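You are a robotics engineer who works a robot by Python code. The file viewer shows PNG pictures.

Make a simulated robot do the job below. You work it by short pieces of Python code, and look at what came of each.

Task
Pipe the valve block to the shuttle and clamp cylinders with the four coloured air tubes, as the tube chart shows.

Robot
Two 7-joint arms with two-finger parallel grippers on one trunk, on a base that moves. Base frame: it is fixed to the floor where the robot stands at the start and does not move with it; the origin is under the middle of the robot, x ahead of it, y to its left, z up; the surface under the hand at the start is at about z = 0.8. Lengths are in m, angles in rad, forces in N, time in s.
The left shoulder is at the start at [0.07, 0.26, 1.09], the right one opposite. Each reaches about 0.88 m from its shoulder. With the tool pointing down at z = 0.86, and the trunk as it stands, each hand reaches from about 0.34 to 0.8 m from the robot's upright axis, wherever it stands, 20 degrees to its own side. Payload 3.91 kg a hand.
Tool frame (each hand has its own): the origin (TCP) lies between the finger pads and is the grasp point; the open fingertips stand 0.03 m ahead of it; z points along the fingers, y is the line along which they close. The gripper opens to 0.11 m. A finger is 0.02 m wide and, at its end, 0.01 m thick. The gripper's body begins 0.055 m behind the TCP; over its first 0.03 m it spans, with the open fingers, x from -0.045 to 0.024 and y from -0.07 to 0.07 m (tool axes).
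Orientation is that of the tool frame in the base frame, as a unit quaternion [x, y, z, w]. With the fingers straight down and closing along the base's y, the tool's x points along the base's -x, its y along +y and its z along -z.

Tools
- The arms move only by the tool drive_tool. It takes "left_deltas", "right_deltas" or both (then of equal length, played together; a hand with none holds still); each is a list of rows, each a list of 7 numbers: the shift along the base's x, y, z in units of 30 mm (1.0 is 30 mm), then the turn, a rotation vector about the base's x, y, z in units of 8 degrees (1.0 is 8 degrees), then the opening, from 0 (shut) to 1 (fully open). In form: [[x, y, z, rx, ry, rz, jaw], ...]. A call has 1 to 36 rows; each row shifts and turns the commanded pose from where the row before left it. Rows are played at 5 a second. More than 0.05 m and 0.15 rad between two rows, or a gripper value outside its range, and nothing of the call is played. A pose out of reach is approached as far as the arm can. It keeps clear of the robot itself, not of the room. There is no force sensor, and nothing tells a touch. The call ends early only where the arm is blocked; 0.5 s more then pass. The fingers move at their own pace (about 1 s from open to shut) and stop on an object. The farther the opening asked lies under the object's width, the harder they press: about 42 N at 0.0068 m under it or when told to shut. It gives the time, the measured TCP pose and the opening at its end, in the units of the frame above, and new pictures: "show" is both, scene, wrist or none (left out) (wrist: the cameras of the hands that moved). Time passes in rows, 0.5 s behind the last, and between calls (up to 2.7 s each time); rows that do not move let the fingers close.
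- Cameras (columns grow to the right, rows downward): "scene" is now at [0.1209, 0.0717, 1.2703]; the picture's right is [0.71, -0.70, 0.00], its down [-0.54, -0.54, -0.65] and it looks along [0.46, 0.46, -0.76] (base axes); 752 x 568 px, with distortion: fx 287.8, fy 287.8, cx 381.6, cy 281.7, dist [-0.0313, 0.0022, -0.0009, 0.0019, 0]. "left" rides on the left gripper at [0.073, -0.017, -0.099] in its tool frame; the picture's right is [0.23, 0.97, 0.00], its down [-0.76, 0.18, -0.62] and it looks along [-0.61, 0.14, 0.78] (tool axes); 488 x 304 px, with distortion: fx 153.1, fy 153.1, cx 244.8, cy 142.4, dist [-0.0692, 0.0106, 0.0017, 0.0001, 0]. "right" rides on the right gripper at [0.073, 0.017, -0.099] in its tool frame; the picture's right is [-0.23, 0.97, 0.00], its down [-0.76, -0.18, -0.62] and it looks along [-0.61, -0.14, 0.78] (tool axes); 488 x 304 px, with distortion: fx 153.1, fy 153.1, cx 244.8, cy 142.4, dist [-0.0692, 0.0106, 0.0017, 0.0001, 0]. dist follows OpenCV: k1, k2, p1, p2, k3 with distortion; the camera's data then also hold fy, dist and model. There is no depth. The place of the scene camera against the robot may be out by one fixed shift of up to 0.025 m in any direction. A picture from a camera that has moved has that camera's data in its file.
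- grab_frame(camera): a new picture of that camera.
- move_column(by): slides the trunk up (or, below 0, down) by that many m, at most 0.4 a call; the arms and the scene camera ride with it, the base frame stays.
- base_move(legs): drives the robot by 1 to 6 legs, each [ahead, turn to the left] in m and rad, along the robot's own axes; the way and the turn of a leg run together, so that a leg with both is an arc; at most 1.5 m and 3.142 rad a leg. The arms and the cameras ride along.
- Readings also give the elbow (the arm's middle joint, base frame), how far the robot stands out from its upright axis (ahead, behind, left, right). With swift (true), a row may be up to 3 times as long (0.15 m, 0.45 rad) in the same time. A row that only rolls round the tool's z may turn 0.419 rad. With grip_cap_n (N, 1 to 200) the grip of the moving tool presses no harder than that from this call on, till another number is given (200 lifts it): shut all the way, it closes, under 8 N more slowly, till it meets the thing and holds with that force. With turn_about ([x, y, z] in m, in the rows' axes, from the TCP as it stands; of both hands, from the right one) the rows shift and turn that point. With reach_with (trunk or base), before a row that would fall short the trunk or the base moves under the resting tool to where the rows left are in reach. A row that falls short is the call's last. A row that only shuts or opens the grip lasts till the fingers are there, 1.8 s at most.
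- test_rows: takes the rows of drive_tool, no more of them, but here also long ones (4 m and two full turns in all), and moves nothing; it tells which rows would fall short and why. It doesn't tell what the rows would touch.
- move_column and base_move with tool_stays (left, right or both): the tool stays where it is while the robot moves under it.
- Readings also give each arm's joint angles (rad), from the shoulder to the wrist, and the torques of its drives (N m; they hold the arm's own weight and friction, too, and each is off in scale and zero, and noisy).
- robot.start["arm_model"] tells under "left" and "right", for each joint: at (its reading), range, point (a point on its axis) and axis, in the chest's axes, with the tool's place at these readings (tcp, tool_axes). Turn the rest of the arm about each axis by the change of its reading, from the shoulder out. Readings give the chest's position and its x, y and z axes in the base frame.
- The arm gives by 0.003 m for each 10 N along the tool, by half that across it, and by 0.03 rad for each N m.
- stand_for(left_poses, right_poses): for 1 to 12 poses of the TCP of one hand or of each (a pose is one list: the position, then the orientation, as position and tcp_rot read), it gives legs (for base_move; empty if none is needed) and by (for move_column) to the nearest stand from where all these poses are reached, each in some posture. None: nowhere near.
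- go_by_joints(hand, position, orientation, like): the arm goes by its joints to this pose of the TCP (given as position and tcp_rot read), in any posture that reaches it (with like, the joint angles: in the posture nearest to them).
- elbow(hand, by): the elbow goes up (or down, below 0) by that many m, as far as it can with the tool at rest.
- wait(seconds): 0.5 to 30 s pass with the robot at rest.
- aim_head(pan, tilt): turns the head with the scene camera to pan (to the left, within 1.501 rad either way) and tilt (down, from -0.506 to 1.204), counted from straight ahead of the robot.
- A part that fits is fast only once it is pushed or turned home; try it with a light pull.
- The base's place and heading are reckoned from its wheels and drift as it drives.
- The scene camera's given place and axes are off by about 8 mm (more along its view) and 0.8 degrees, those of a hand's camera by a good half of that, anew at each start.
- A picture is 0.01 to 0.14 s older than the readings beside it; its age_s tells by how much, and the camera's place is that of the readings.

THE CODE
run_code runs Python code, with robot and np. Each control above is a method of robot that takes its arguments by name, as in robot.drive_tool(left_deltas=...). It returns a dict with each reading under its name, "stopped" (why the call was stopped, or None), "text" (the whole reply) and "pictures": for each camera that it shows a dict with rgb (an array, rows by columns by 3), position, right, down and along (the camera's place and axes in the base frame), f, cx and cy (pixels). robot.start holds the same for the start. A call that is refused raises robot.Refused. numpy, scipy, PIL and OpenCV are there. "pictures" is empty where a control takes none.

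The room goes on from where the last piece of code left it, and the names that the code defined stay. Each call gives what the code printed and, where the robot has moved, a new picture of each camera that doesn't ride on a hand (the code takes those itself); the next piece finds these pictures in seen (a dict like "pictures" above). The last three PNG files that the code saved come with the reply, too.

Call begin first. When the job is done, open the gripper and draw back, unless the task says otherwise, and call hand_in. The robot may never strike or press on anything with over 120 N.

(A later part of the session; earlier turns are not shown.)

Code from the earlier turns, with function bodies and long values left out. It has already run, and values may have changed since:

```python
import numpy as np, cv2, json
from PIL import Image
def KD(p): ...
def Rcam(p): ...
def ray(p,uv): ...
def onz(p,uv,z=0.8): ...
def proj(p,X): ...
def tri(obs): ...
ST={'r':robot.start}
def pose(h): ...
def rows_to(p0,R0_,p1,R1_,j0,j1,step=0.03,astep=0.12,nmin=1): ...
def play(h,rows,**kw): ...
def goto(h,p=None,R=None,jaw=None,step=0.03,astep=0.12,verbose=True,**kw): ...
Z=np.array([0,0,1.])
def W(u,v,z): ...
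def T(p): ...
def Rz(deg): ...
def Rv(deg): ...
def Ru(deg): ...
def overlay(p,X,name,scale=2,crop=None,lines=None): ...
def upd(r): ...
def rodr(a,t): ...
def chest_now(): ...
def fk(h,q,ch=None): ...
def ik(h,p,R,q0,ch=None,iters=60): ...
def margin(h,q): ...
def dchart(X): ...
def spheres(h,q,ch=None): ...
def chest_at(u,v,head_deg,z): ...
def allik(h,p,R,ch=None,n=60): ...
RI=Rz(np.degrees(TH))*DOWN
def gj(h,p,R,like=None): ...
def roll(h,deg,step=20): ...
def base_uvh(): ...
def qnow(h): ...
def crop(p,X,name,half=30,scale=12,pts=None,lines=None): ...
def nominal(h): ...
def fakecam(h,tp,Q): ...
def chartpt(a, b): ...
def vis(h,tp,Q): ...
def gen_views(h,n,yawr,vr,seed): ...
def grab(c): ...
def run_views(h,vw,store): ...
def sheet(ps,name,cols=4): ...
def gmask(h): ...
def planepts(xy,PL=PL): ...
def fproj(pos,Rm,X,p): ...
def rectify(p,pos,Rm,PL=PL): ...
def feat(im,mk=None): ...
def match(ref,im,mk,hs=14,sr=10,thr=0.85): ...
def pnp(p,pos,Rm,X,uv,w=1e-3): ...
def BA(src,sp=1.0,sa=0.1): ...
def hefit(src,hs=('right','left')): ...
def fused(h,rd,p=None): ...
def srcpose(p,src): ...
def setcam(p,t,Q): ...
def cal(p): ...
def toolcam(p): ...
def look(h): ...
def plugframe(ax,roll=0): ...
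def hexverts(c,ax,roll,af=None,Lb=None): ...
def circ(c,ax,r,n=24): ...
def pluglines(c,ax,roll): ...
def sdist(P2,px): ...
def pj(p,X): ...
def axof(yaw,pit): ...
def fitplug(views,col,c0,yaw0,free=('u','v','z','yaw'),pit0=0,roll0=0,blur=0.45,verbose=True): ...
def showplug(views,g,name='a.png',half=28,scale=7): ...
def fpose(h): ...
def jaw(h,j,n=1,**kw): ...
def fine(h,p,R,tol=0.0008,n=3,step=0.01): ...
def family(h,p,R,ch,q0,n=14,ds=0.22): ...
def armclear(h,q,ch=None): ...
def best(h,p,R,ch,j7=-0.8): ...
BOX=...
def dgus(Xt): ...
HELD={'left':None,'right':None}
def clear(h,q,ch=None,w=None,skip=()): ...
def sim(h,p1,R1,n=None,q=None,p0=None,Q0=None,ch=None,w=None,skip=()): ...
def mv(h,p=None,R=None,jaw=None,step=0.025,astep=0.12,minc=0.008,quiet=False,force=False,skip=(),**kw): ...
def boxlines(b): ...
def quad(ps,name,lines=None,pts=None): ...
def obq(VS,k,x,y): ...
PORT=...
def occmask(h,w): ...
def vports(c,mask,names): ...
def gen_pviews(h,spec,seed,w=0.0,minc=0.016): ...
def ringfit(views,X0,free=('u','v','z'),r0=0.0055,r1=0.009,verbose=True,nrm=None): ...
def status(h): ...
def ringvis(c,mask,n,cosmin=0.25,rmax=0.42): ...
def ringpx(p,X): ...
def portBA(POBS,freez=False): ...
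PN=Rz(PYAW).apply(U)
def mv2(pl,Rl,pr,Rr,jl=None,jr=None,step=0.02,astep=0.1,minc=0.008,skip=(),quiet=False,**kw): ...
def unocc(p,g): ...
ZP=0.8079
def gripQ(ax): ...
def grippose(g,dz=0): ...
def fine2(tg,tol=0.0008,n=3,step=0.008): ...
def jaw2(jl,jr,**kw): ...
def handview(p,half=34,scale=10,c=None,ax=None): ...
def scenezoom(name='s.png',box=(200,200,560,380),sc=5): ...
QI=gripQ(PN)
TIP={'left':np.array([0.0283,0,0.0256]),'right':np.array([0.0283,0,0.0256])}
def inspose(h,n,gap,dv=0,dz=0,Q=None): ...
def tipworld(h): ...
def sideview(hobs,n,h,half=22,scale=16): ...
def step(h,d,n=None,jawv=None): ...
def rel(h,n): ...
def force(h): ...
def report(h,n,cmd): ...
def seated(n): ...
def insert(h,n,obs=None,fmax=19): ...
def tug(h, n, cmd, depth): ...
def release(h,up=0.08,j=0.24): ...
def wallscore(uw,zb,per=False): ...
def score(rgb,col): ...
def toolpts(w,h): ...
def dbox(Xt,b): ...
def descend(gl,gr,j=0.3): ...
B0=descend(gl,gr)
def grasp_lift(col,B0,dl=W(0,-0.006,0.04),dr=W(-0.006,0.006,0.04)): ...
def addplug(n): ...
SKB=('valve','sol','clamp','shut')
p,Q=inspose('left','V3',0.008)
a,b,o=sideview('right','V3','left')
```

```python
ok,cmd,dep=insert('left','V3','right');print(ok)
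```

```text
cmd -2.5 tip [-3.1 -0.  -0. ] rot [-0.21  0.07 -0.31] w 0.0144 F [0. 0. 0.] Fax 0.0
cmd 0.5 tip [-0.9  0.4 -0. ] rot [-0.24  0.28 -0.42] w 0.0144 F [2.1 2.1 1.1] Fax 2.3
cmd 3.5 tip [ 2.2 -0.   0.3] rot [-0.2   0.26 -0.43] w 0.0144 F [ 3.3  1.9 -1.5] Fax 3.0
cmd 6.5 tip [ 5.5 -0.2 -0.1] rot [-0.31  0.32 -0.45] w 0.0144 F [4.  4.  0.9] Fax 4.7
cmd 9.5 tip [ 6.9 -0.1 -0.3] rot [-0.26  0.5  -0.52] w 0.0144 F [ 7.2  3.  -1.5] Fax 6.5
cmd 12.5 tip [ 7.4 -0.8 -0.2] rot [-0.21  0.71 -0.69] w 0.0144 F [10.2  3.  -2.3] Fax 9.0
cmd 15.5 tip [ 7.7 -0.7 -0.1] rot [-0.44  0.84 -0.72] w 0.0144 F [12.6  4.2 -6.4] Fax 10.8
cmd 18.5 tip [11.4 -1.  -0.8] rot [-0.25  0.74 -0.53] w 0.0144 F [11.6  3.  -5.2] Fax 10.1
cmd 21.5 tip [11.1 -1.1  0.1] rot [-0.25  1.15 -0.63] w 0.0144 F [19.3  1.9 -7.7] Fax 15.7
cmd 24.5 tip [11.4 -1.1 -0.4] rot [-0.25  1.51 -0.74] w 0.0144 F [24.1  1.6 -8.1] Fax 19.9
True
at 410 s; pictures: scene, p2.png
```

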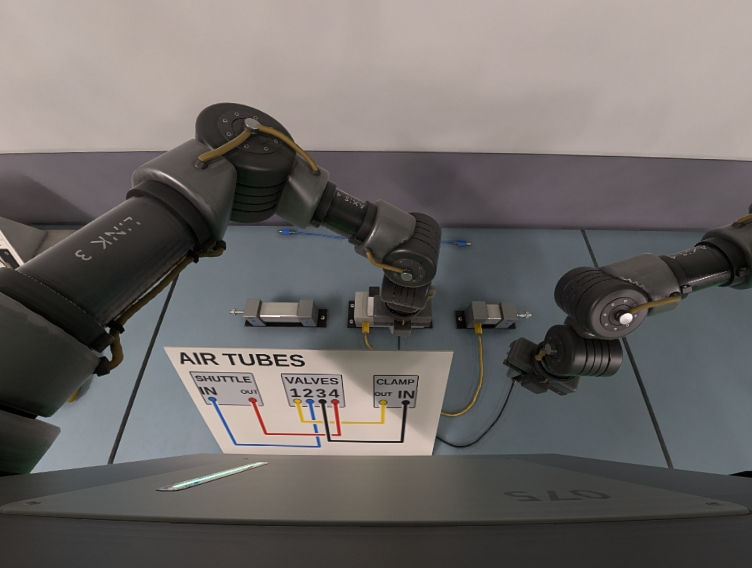

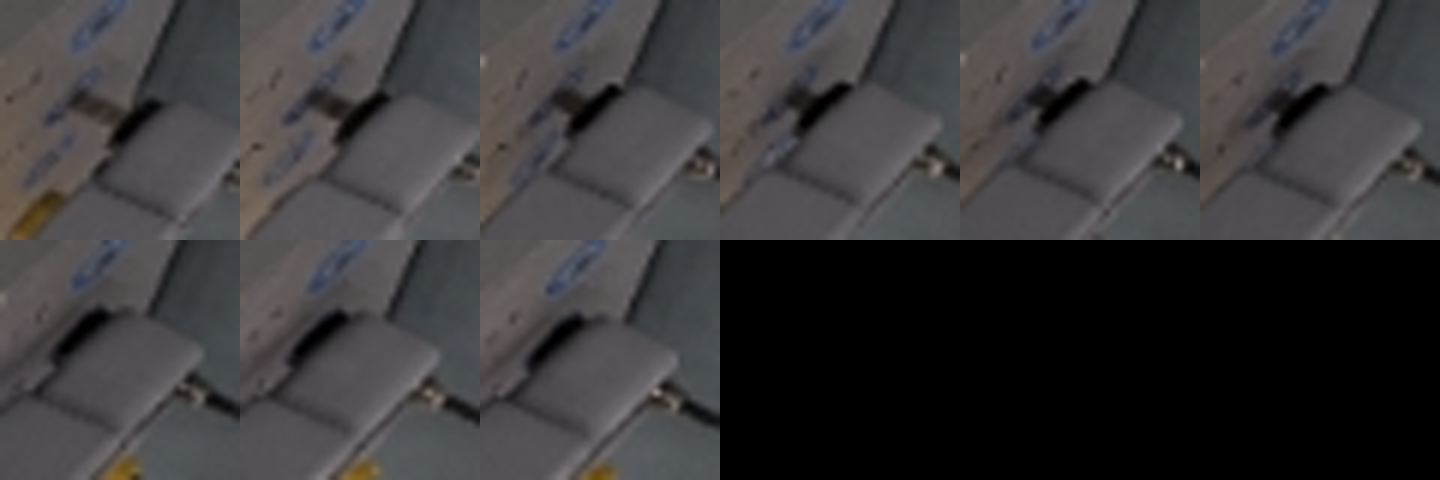

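```python
def tug(h,n,cmd,depth):
    for tgt in(depth+1,depth-1.8,depth+10,depth+2.5):
        step(h,PN*(tgt-cmd)/1000);cmd=tgt;d,fa=report(h,n,cmd)
    return cmd
cmd=tug('left','V3',cmd,11.4)
release('left');addplug('V3')
a,b,o=sideview('right','V3','left');Image.fromarray(b).save('p1.png')
mv('left',W(0.65,0.24,0.955),Rz(-135)*RI,jaw=0)
mv('left',W(0.64,0.20,0.96),Rz(-62)*RI,jaw=0)
p,Q=inspose('right','CI',0.008)
mv('right',W(0.56,-0.026,0.875),QI,step=0.012)
mv('right',p,Q,step=0.008,skip=SKB)
fine2(dict(right=(p,Q)),n=2)
ok,cmd,dep=insert('right','CI');print(ok)
```

```text
cmd 12.4 tip [11.7 -0.8  0. ] rot [-0.38  0.27 -0.47] w 0.0144 F [3.2 6.  2.4] Fax 4.5
cmd 9.6 tip [11.1 -0.8  0. ] rot [-0.46 -0.01 -0.54] w 0.0144 F [-2.6  6.7  2.7] Fax 0.0
cmd 21.4 tip [12.1 -0.9 -0.2] rot [-0.34  0.92 -0.61] w 0.0144 F [16.6  4.6 -2.7] Fax 14.6
cmd 13.9 tip [12.3 -0.6 -0.1] rot [-0.32  0.41 -0.55] w 0.0144 F [ 5.7  3.3 -1.5] Fax 5.6
left width 0.0264
  err mm [-0.4  1.3  1. ] deg 0.00 simclear 0.041 body-chart left uvz [0.6121 0.2262 0.9483] q [ 1.51 -0.2  -1.97  1.78 -1.21 -0.14  0.38] clear 0.022 finger-sol | chart 0.059 wrist w 0.0264 cz 1.3365
  err mm [ 1.3 -0.9 -1.9] deg 0.49 simclear 0.021 finger-sol left uvz [0.6513 0.2391 0.9531] q [ 1.52 -0.13 -1.94  1.72 -1.22 -0.11  1.04] clear 0.026 finger-sol | chart 0.065 body w 0.0 cz 1.3368
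  err mm [-0.3  2.   1.2] deg 0.12 simclear 0.026 finger-sol left uvz [0.6397 0.202  0.9612] q [ 1.48 -0.22 -1.88  1.63 -1.28 -0.1   2.32] clear 0.034 finger-sol | chart 0.039 cam w 0.0 cz 1.3386
  err mm [-1.2 -0.3  1. ] deg 0.01 simclear 0.039 plug-clamp right uvz [ 0.5588 -0.0263  0.876 ] q [ 1.3   0.78 -2.16  2.24 -1.02 -0.61 -0.23] clear 0.040 plug-clamp | chart 0.119 body w 0.0145 cz 1.3374
  err mm [ 1.1 -0.2 -0.4] deg 0.24 simclear 0.023 plug-crod right uvz [ 0.5933 -0.0263  0.8682] q [ 1.31  0.77 -2.13  2.13 -1.   -0.53 -0.31] clear 0.006 plug-clamp | chart 0.137 j6 w 0.0145 cz 1.3374
  fine right [ 0.5922 -0.0257  0.8675] err [-0.   0.4 -1. ] [-0.04  0.03  0.28]
cmd -2.5 tip [-2.1  0.8  0.4] rot [-0.01 -0.02  0.29] w 0.0145 F [0. 0. 0.] Fax 0.0
cmd 0.5 tip [0.9 0.  0.8] rot [-0.05 -0.02  0.35] w 0.0145 F [0.4 0.2 0.1] Fax 0.7
cmd 3.5 tip [ 3.  -0.3  0.9] rot [-0.11  0.29  0.23] w 0.0145 F [2.9 1.8 1.3] Fax 3.6
cmd 6.5 tip [ 4.4 -0.5  1.2] rot [-0.1   0.36  0.24] w 0.0145 F [3.7 1.6 1.5] Fax 4.3
cmd 9.5 tip [ 7.3 -0.5  0.6] rot [-0.02  0.63  0.36] w 0.0145 F [ 4.3 -0.6  7.1] Fax 5.3
cmd 12.5 tip [ 8.8 -0.5 -0.1] rot [-0.13  0.68  0.25] w 0.0145 F [8.4 0.9 1.4] Fax 8.7
cmd 15.5 tip [ 9.3 -0.7  0.4] rot [-0.07  0.84  0.32] w 0.0145 F [11.8  1.1 -0.7] Fax 11.7
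cmd 18.5 tip [13.8 -0.7 -0.8] rot [-0.03  0.78  0.42] w 0.0145 F [10.3 -0.3  1.4] Fax 10.8
cmd 21.5 tip [14.1  0.  -0.6] rot [-0.03  0.95  0.51] w 0.0145 F [14.1  0.2  0.7] Fax 14.1
cmd 24.5 tip [14.3 -0.8 -0.6] rot [-0.14  1.12  0.36] w 0.0145 F [18.4  0.3 -2.4] Fax 17.8
cmd 27.5 tip [13.8  0.1 -0.1] rot [-0.1   1.61  0.45] w 0.0145 F [25.2  0.1 -2.7] Fax 24.6
True
at 435 s; pictures: scene, p1.png
```

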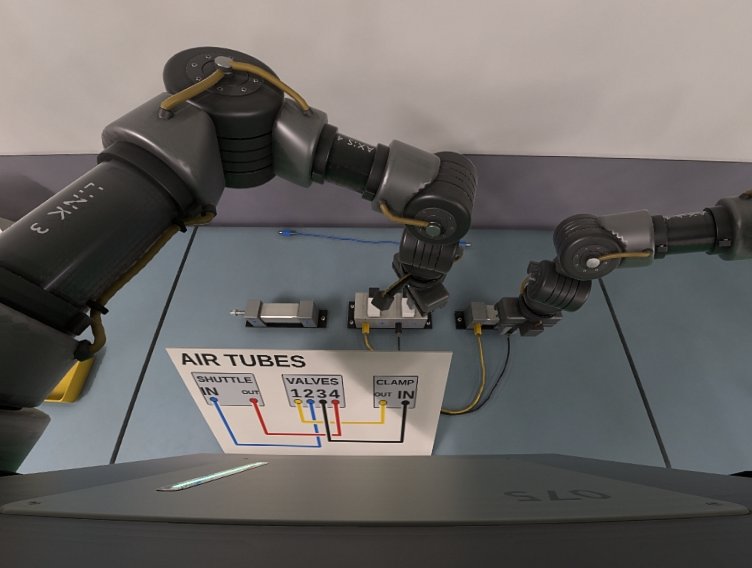

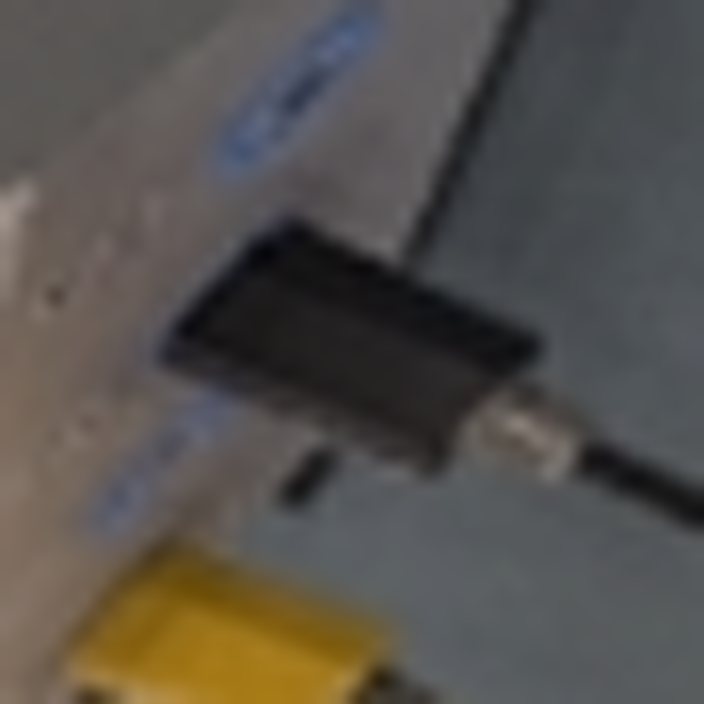

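```python
cmd=tug('right','CI',cmd,13.8)
release('right');addplug('CI')
mv('left',W(0.68,0.30,1.0),Rz(-80)*RI,jaw=0.3)
mv2(W(0.82,0.53,0.93),Rv(-15)*Rz(-90)*RI,W(0.80,0.03,0.95),Rv(-15)*Rz(90)*RI,0.0,0.0)
mv2(W(0.84,0.50,0.88),Rv(-20)*Rz(-90)*RI,W(0.82,0.06,0.88),Rv(-20)*Rz(90)*RI,0.0,0.0)
BL=[look('left')];BR=[look('right')]
quad(BL+BR,'p1.png',None,[W(0.91,0.54,ZP),W(0.885,0.03,ZP)])
scenezoom(box=(220,200,580,440),sc=4);
```

```text
cmd 14.8 tip [13.8 -0.8  0.2] rot [-0.16  0.37  0.33] w 0.0145 F [2.9 1.9 2.2] Fax 3.7
cmd 12.0 tip [15.4  0.  -0. ] rot [-0.13  0.01  0.26] w 0.0145 F [-2.3  1.   6.1] Fax -1.0
cmd 23.8 tip [14.9 -0.3  0.3] rot [-0.09  1.01  0.34] w 0.0145 F [15.5  0.6 -0. ] Fax 15.3
cmd 16.3 tip [14.7  0.3  0.2] rot [-0.13  0.68  0.27] w 0.0145 F [5.3 2.1 0.6] Fax 5.8
right width 0.0264
  err mm [-0.3 -2.1 -2.1] deg 0.11 simclear 0.021 finger-crod right uvz [ 0.6168 -0.0273  0.9481] q [ 1.52  0.8  -2.08  2.26 -1.16 -0.36 -0.17] clear 0.046 finger-clamp | chart 0.129 body w 0.0264 cz 1.3381
  err mm [ 1.7  2.1 -2.1] deg 0.35 simclear 0.038 finger-sol left uvz [0.6817 0.3021 0.9979] q [ 1.64  0.04 -1.96  1.84 -1.18 -0.04  1.94] clear 0.069 finger-sol | chart 0.085 body w 0.0332 cz 1.3378
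  err [-0.3 -2.7  1.1] sim 0.063 finger-sol left uvz [0.8197 0.5273 0.9311] q [ 1.55  0.53 -2.13  1.64 -0.87 -0.28  1.06] clear 0.075 body-wall | chart 0.206 body w 0.0001 cz 1.3441
  err [ 1.1 -0.8 -0.2] sim 0.043 finger-clamp right uvz [0.8011 0.0292 0.9498] q [ 1.46  0.6  -1.9   1.76 -1.09 -0.4   1.14] clear 0.094 body-wall | chart 0.215 body w 0.0001 cz 1.3441
  err [-0.5  1.2  0.7] sim 0.047 finger-table left uvz [0.8395 0.5012 0.8807] q [ 1.42  0.44 -2.13  1.49 -0.75 -0.38  1.  ] clear 0.048 finger-table | chart 0.178 upper w 0.0001 cz 1.344
  err [-0.5  0.9  1.6] sim 0.047 finger-table right uvz [0.8195 0.0609 0.8816] q [ 1.31  0.49 -1.92  1.58 -0.92 -0.54  1.03] clear 0.050 finger-table | chart 0.213 j5 w 0.0001 cz 1.344
at 450 s; pictures: scene, p1.png, s.png
```

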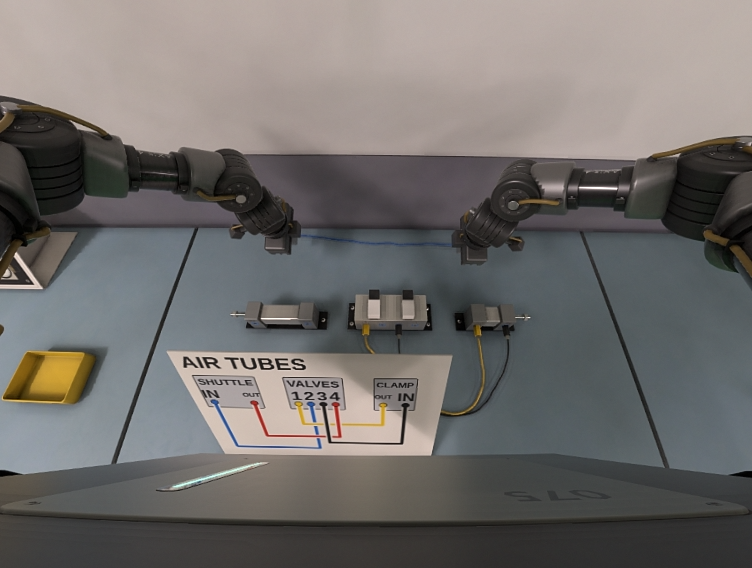

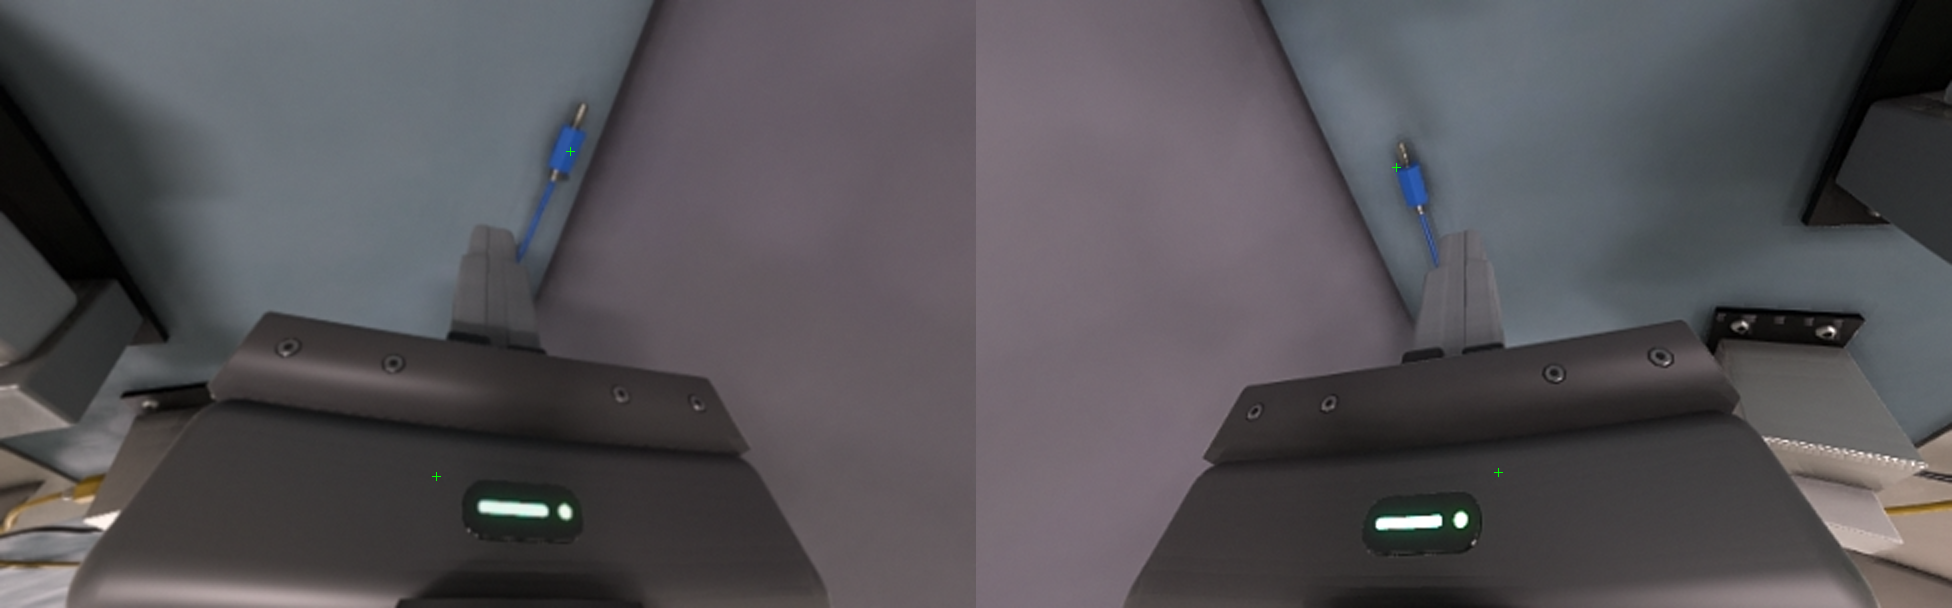

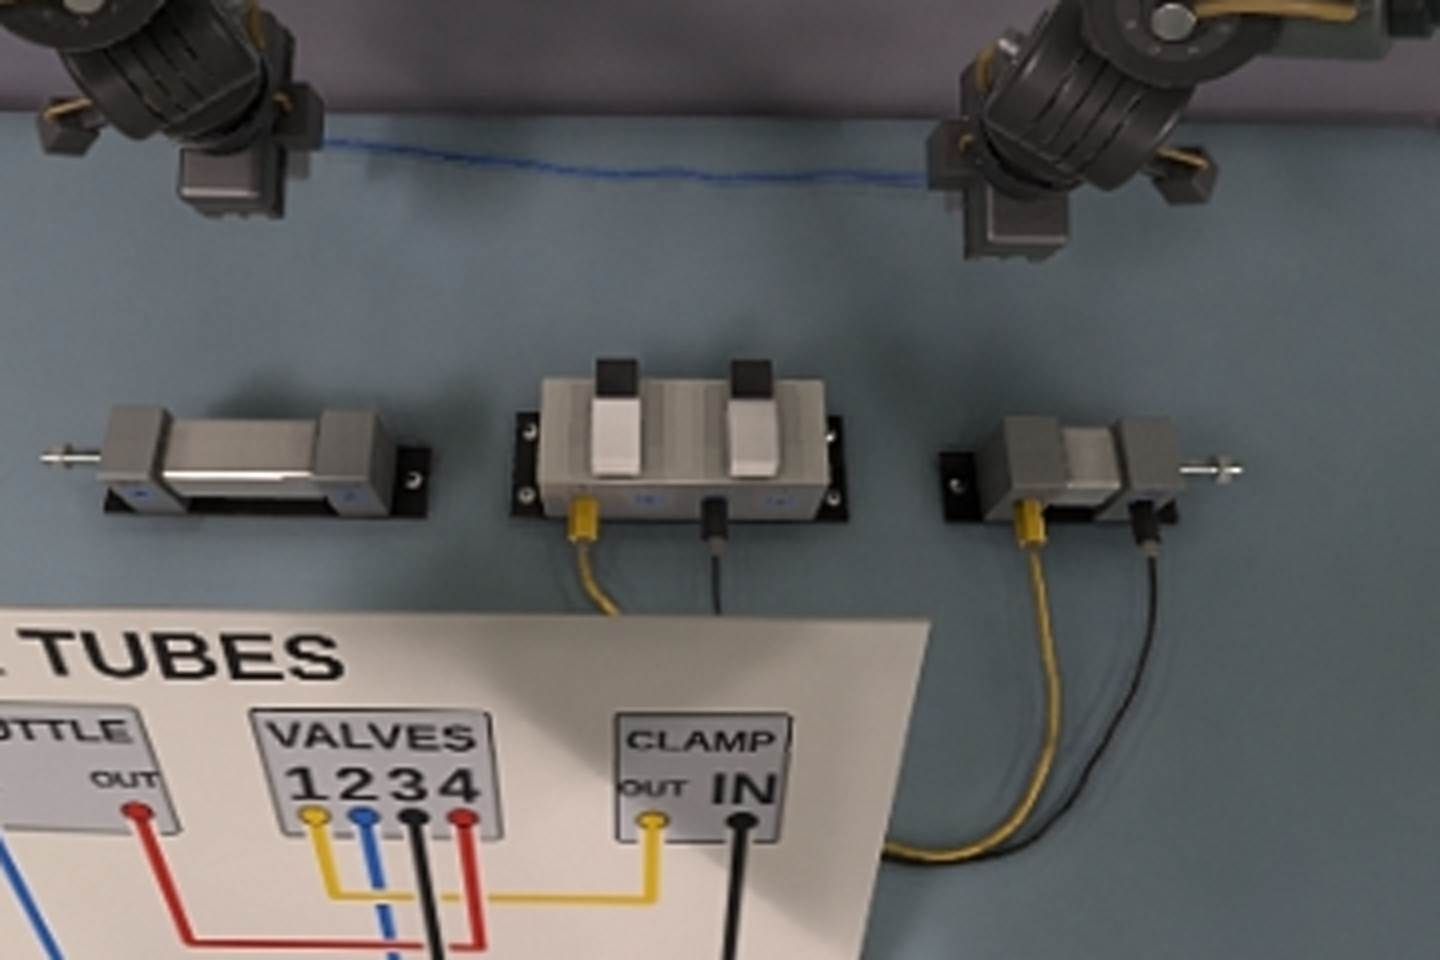

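```python
pl_,gl=fitplug(BL,'bluep',onz(BL[0],(567/2,150/2),ZP),90,free=('u','v','yaw'))
pr_,gr=fitplug(BR,'bluep',onz(BR[0],((1412-976)/2,186/2),ZP),-90,free=('u','v','yaw'))
for uv in[(545,200),(535,222),(522,255)]: print('tube L',T(onz(BL[0],np.array(uv)/2,0.806)))
for uv in[(1428,232),(1437,262)]: print('tube R',T(onz(BR[0],(np.array(uv)-[976,0])/2,0.806)))
for uv in[(652,2),(598,140),(537,298)]: print('edge L',T(onz(BL[0],np.array(uv)/2,0.801)))
for uv in[(1262,2),(1340,170),(1412,320)]: print('edge R',T(onz(BR[0],(np.array(uv)-[976,0])/2,0.801)))
QK=Rv(-25)*RI
def rakepose(u,v,z=0.8028,back=0):
    # near bottom corner of the shut fingers at (u,v,z)
    return W(u,v,z)-QK.apply([0.01,0,0.03+back]),QK
for h,u,v in[('left',0.911,0.505),('right',0.888,0.075)]:
    p,Q=rakepose(u,v);q,ok=ik(h,p,Q,qnow(h)+np.r_[np.zeros(6),1.3]);print(h,ok,np.round(q,2),clear(h,q,w=0,skip=('table',)),armclear(h,q))
```

```text
{'u': 906.9, 'v': 540.6, 'z': 807.9, 'yaw': 86.7, 'pit': 0.0, 'roll': 0.0, 'af': 13.3, 'Lb': 22.5} rms 0.22
{'u': 877.8, 'v': 42.7, 'z': 807.9, 'yaw': -92.4, 'pit': 0.0, 'roll': 0.0, 'af': 13.3, 'Lb': 22.5} rms 0.28
tube L [0.9068 0.5056 0.806 ]
tube L [0.905  0.4887 0.806 ]
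tube L [0.9037 0.4605 0.806 ]
tube R [0.8797 0.079  0.806 ]
tube R [0.8812 0.1055 0.806 ]
edge L [0.933  0.6199 0.801 ]
edge L [0.934  0.5476 0.801 ]
edge L [0.9384 0.409  0.801 ]
edge R [ 0.9369 -0.0701  0.801 ]
edge R [0.9371 0.0278 0.801 ]
edge R [0.9374 0.181  0.801 ]
left True [ 1.27  0.35 -2.08  1.11 -0.6  -0.31  2.34] (np.float64(0.007877098509356584), 'finger-wall') (np.float64(0.1358235061559251), 'elbow')
right True [ 1.19  0.37 -1.87  1.22 -0.72 -0.51  2.33] (np.float64(0.030874911463979915), 'finger-wall') (np.float64(0.22467258865335193), 'upper')
at 450 s; pictures: none, as the robot has not moved
```

```python
mv2(W(0.84,0.50,0.89),QK,W(0.82,0.08,0.89),QK,0,0)
RL=(0.9128,0.495);RR=(0.890,0.082)
mv2(*rakepose(*RL,back=0.04),*rakepose(*RR,back=0.04),step=0.01)
fine2(dict(left=rakepose(*RL,back=0.018),right=rakepose(*RR,back=0.018)),n=3)
fine2(dict(left=rakepose(*RL),right=rakepose(*RR)),n=2,step=0.004)
quad([look('left'),look('right')],'p1.png')
print(ST['r']['left_joint torques'],ST['r']['right_joint torques'])
```

```text
err [-0.9 -2.6 -1. ] sim 0.048 finger-table left uvz [0.8391 0.4974 0.889 ] q [ 1.21  0.55 -1.72  1.54 -0.91 -0.63  2.38] clear 0.058 finger-table | chart 0.138 elbow w 0.0001 cz 1.3438
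  err [ 0.1 -0.7  0. ] sim 0.049 finger-table right uvz [0.8201 0.0793 0.89  ] q [ 1.09  0.51 -1.54  1.61 -1.08 -0.79  2.46] clear 0.058 finger-table | chart 0.190 j6 w 0.0001 cz 1.3438
  err [1.7 2.1 1.1] sim 0.023 finger-wall left uvz [0.894  0.4971 0.8716] q [ 1.21  0.46 -1.71  1.27 -0.84 -0.5   2.22] clear 0.023 finger-wall | chart 0.120 elbow w 0.0001 cz 1.3345
  err [ 1.7  0.2 -1.4] sim 0.038 finger-table right uvz [0.8712 0.0822 0.8691] q [ 1.1   0.44 -1.53  1.37 -0.96 -0.7   2.27] clear 0.035 finger-table | chart 0.223 upper w 0.0001 cz 1.3345
  fine left [0.9012 0.4943 0.8503] err [-0.4 -0.7 -0.2] [-0.02 -0.2  -0.17]
  fine right [0.8792 0.082  0.8504] err [ 0.4  0.  -0.2] [ 0.12 -0.05 -0.02]
  fine left [0.9089 0.4944 0.8344] err [-0.3 -0.6  0.2] [ 0.04 -0.18  0.36]
  fine right [0.888  0.0815 0.8343] err [ 1.6 -0.5  0.1] [-0.19 -0.03  0.25]
[21.79, 1.18, 8.55, 0.75, 0.92, -0.08, -0.03] [22.41, -0.24, 6.0, 1.83, 0.7, 0.06, 0.14]
at 459 s; pictures: scene, p1.png
```

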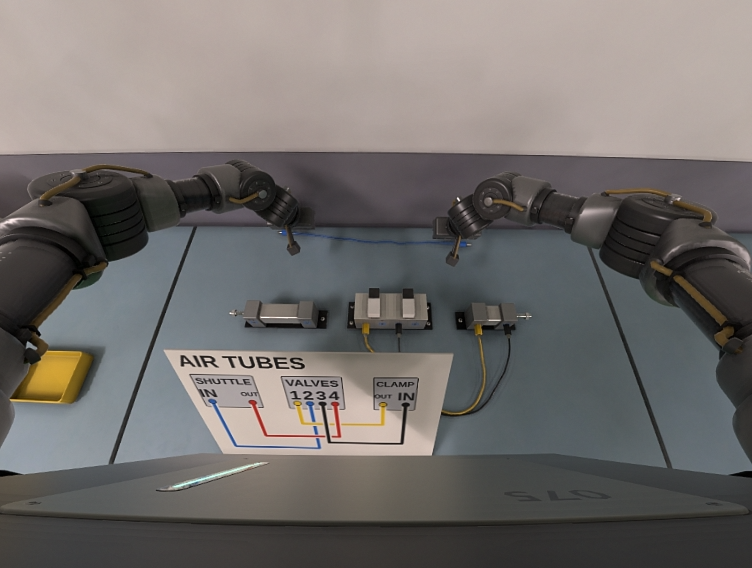

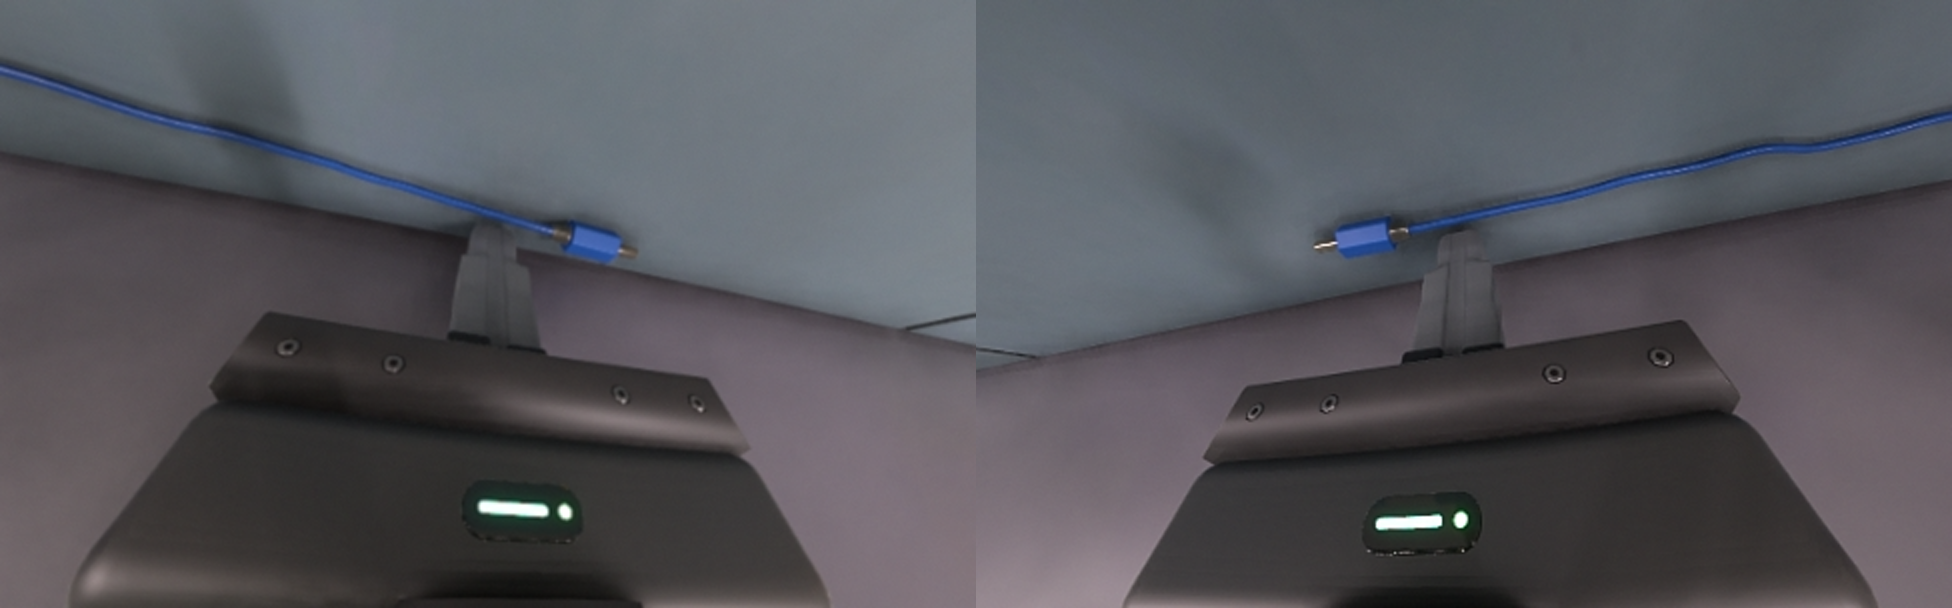

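```python
def rakepose(u,v,z=0.8028,back=0,lean=25):
    Q=Rv(-lean)*RI;return W(u,v,z)-Q.apply([0.01,0,0.03+back]),Q
ims=[]
for dl,dr,lean in[(0.03,0.02,25),(0.06,0.04,17),(0.095,0.07,10)]:
    mv2(*rakepose(RL[0]-dl,RL[1],lean=lean),*rakepose(RR[0]-dr,RR[1],lean=lean),step=0.006,astep=0.04,skip=('table','wall'))
    ims+=[look('left'),look('right')]
quad(ims,'p1.png')
```

```text
err [-0.1  0.6 -0.3] sim 0.024 body-wall left uvz [0.8791 0.4956 0.8339] q [ 1.15  0.45 -1.74  1.25 -0.74 -0.52  2.19] clear 0.001 finger-table | chart 0.101 elbow w 0.0001 cz 1.3345
  err [-1.3  0.3  0.4] sim 0.041 body-wall right uvz [0.8651 0.0823 0.8346] q [ 1.05  0.43 -1.57  1.31 -0.84 -0.68  2.2 ] clear 0.000 finger-table | chart 0.214 upper w 0.0001 cz 1.3345
  err [0.7 0.7 0.1] sim 0.045 body-wall left uvz [0.8543 0.4957 0.8345] q [ 1.16  0.44 -1.71  1.24 -0.91 -0.44  2.25] clear 0.000 finger-table | chart 0.102 elbow w 0.0001 cz 1.3345
  err [ 1.4  1.2 -0.5] sim 0.046 cam-valve right uvz [0.8522 0.0832 0.8339] q [ 1.06  0.4  -1.52  1.25 -1.01 -0.59  2.25] clear 0.000 finger-table | chart 0.210 upper w 0.0001 cz 1.3345
  err [-0.9 -1.8 -0.3] sim 0.045 cam-shut left uvz [0.8215 0.4932 0.8338] q [ 1.17  0.44 -1.71  1.28 -1.03 -0.39  2.33] clear 0.003 finger-table | chart 0.108 elbow w 0.0001 cz 1.3354
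  err [-0.9  0.9  1. ] sim 0.048 cam-valve right uvz [0.8237 0.0829 0.8351] q [ 1.08  0.39 -1.51  1.25 -1.15 -0.5   2.32] clear 0.003 finger-table | chart 0.211 upper w 0.0001 cz 1.3354
at 465 s; pictures: scene, p1.png
```

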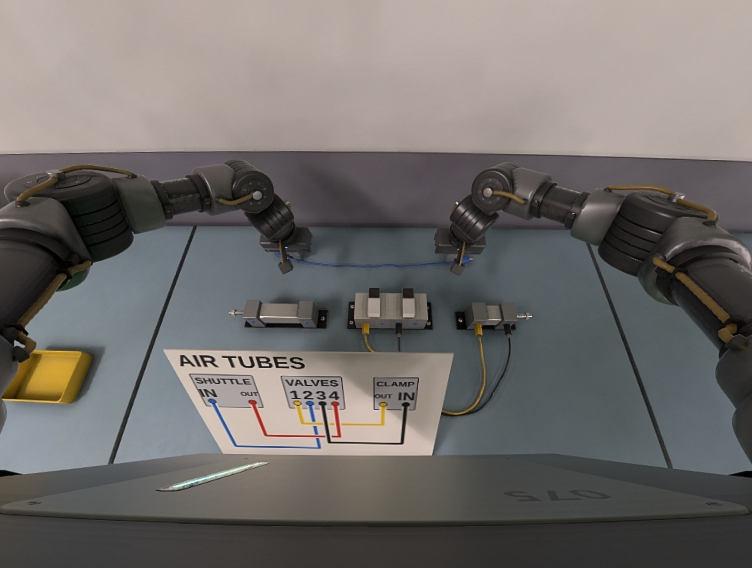

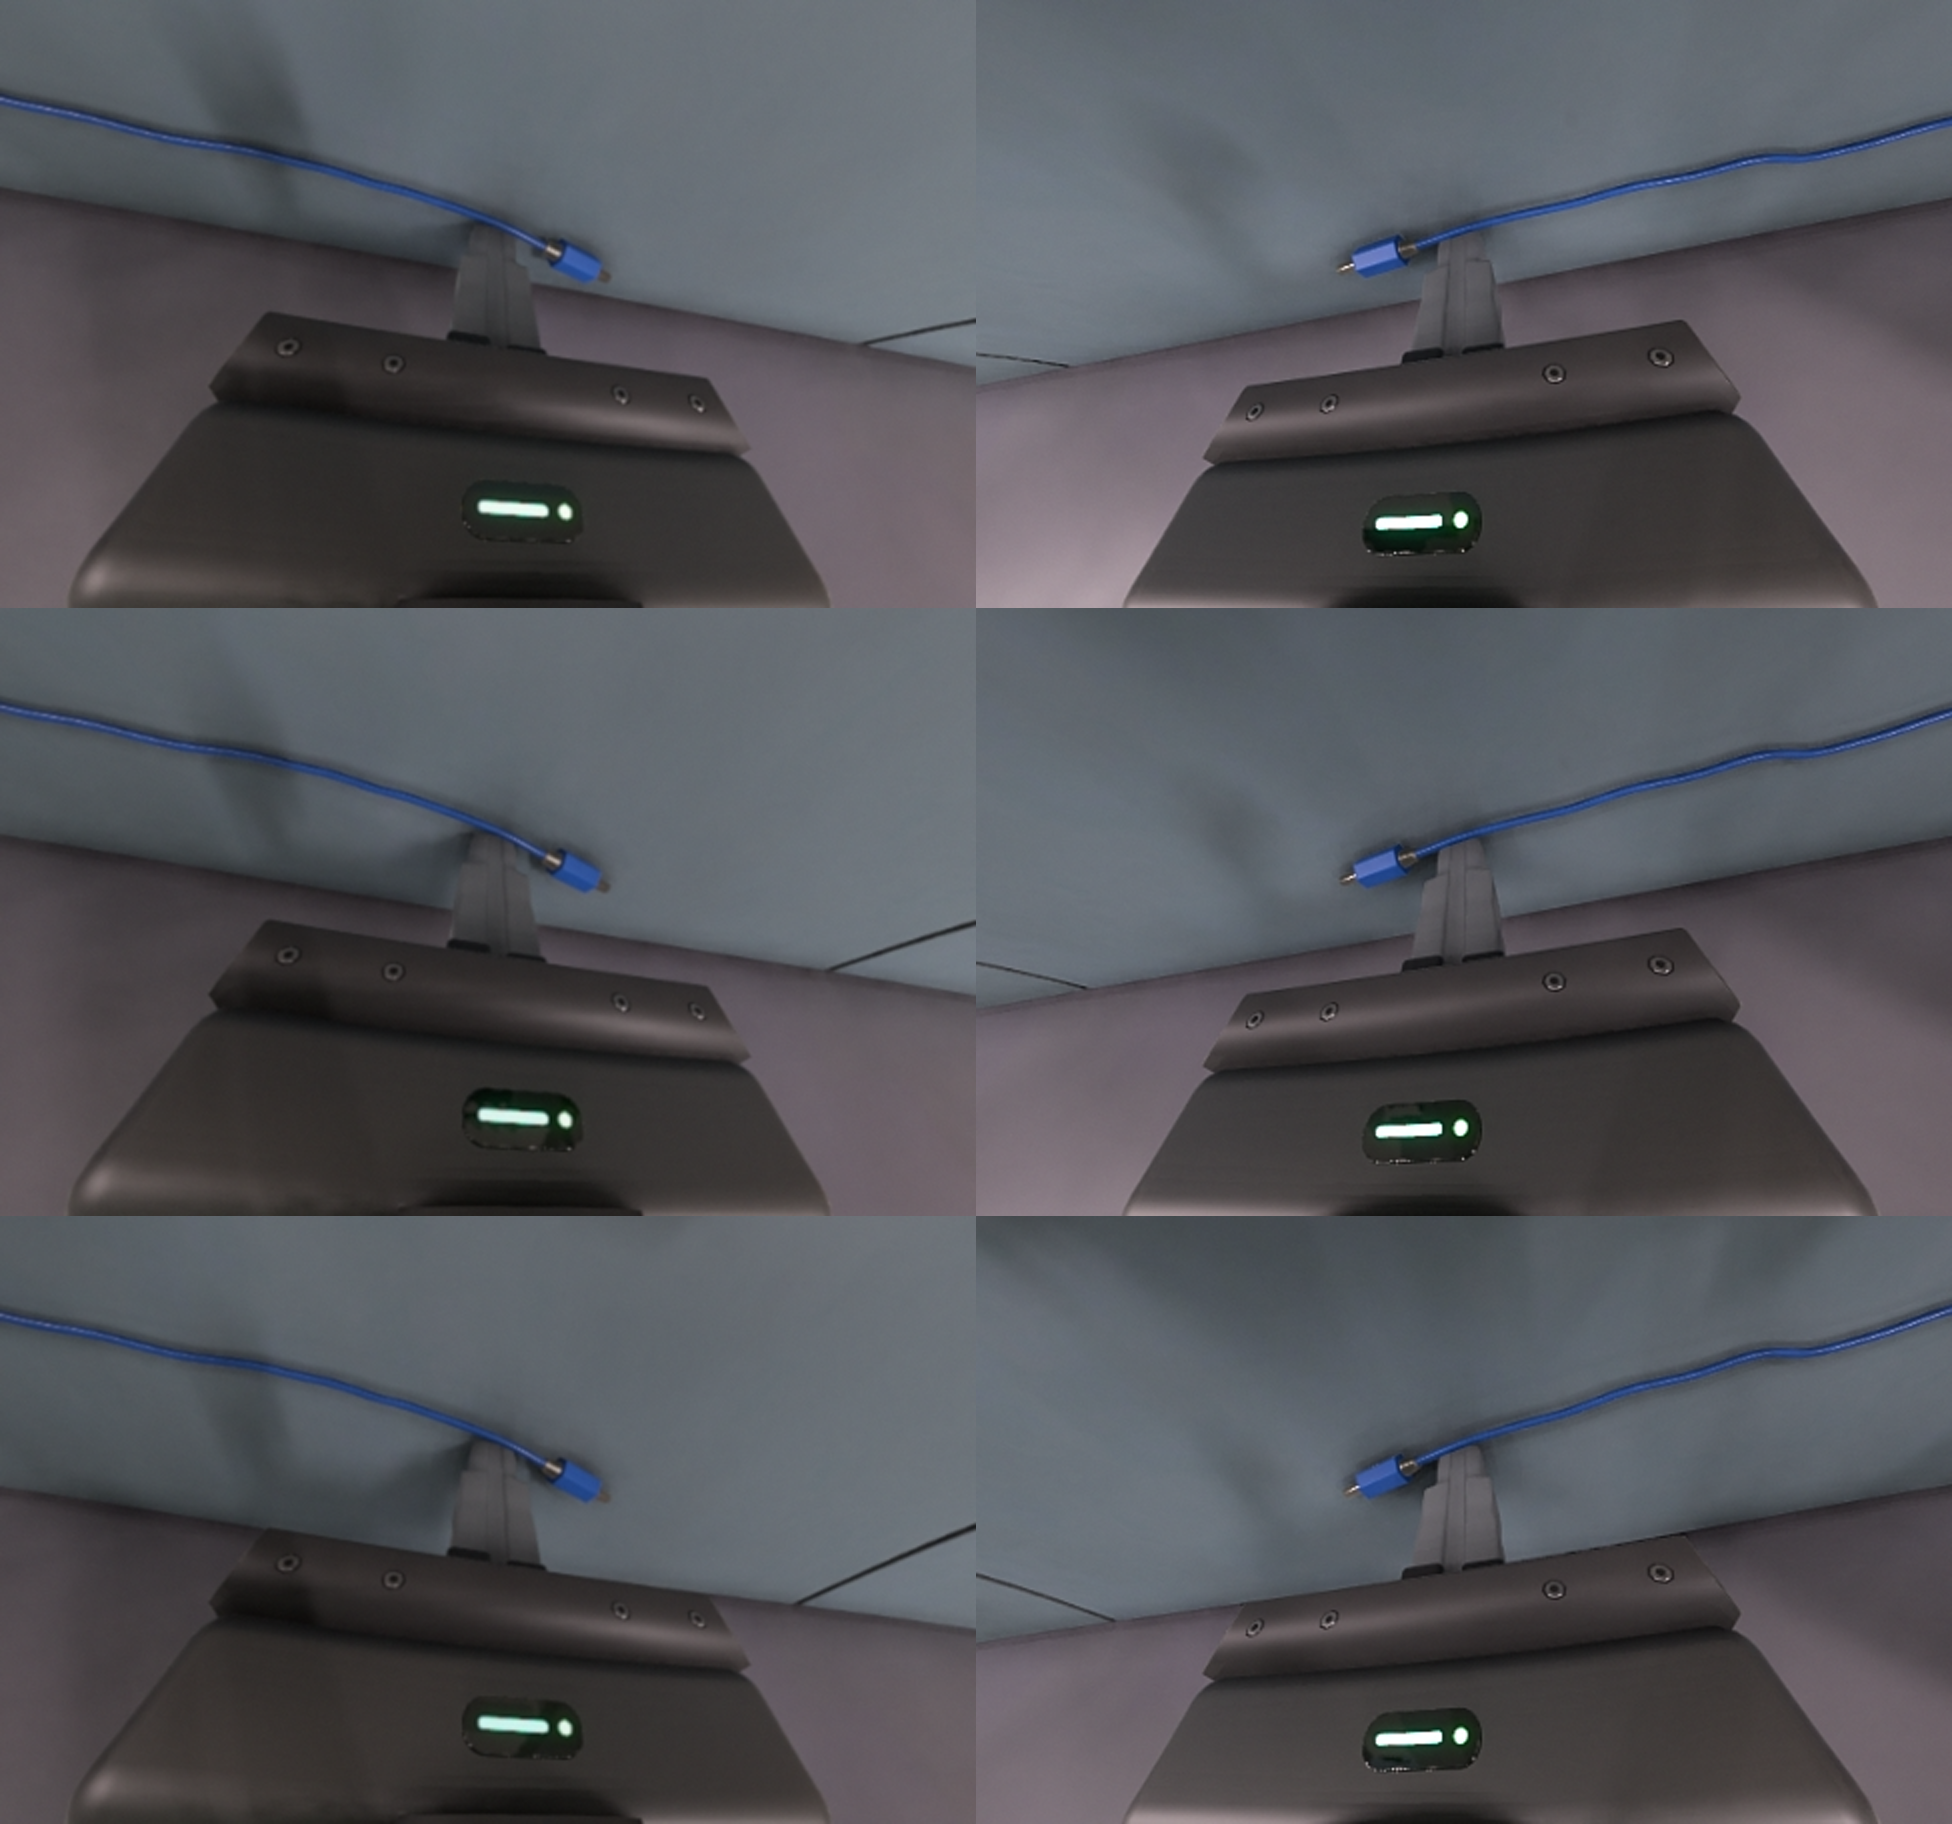

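```python
pl,Ql=pose('left');pr,Qr=pose('right')
mv2(pl+W(0.005,0,0.002),Ql,pr+W(0.005,0,0.002),Qr,step=0.004,skip=('table',),quiet=True)
mv2(pl+W(0,0,0.05),Ql,pr+W(0,0,0.05),Qr,step=0.012,skip=('table',),quiet=True)
cl=onz(ims[4],(577/2,(1480-1216)/2),ZP);cr=onz(ims[5],((1381-976)/2,(1477-1216)/2),ZP);print(T(cl),T(cr))
mv2(cl+W(-0.01,-0.015,0.08),Rz(-110)*RI,cr+W(-0.01,0.015,0.08),Rz(105)*RI,0.4,0.4)
BL=[look('left')];BR=[look('right')]
mv2(cl+W(-0.003,0,0.055),Rz(-110)*RI,cr+W(-0.003,0,0.055),Rz(105)*RI,0.4,0.4)
BL.append(look('left'));BR.append(look('right'))
pl_,gl=fitplug(BL,'bluep',cl,65,free=('u','v','yaw'));pr_,gr=fitplug(BR,'bluep',cr,-70,free=('u','v','yaw'))
showplug(BL,gl,'p1.png',26,9);showplug(BR,gr,'p2.png',26,9)
```

```text
[0.8284 0.5396 0.8079] [0.8245 0.0406 0.8079]
  err [1.8 1.7 2. ] sim 0.046 j5-wall left uvz [0.8202 0.5264 0.8899] q [ 1.45  0.41 -2.09  1.3  -1.    0.04  0.57] clear 0.046 j5-wall | chart 0.180 upper w 0.0438 cz 1.3392
  err [-1.8  0.9 -0.4] sim 0.040 j5-wall right uvz [0.8127 0.0564 0.8875] q [ 1.32  0.41 -1.8   1.31 -1.19 -0.13  0.66] clear 0.041 j5-wall | chart 0.246 upper w 0.0443 cz 1.3392
  err [ 0.3 -0.2 -1.8] sim 0.032 finger-table left uvz [0.8256 0.5395 0.8611] q [ 1.4   0.4  -2.11  1.2  -0.95  0.05  0.5 ] clear 0.031 finger-table | chart 0.167 upper w 0.0438 cz 1.3393
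  err [-0.   0.2 -0.2] sim 0.032 finger-table right uvz [0.8215 0.0407 0.8627] q [ 1.29  0.4  -1.83  1.21 -1.14 -0.12  0.57] clear 0.032 finger-table | chart 0.239 upper w 0.0443 cz 1.3393
{'u': 827.0, 'v': 538.1, 'z': 807.9, 'yaw': 74.8, 'pit': 0.0, 'roll': 0.0, 'af': 13.3, 'Lb': 22.5} rms 0.33
{'u': 822.6, 'v': 42.5, 'z': 807.9, 'yaw': -78.6, 'pit': 0.0, 'roll': 0.0, 'af': 13.3, 'Lb': 22.5} rms 0.34
at 473 s; pictures: scene, p1.png, p2.png
```

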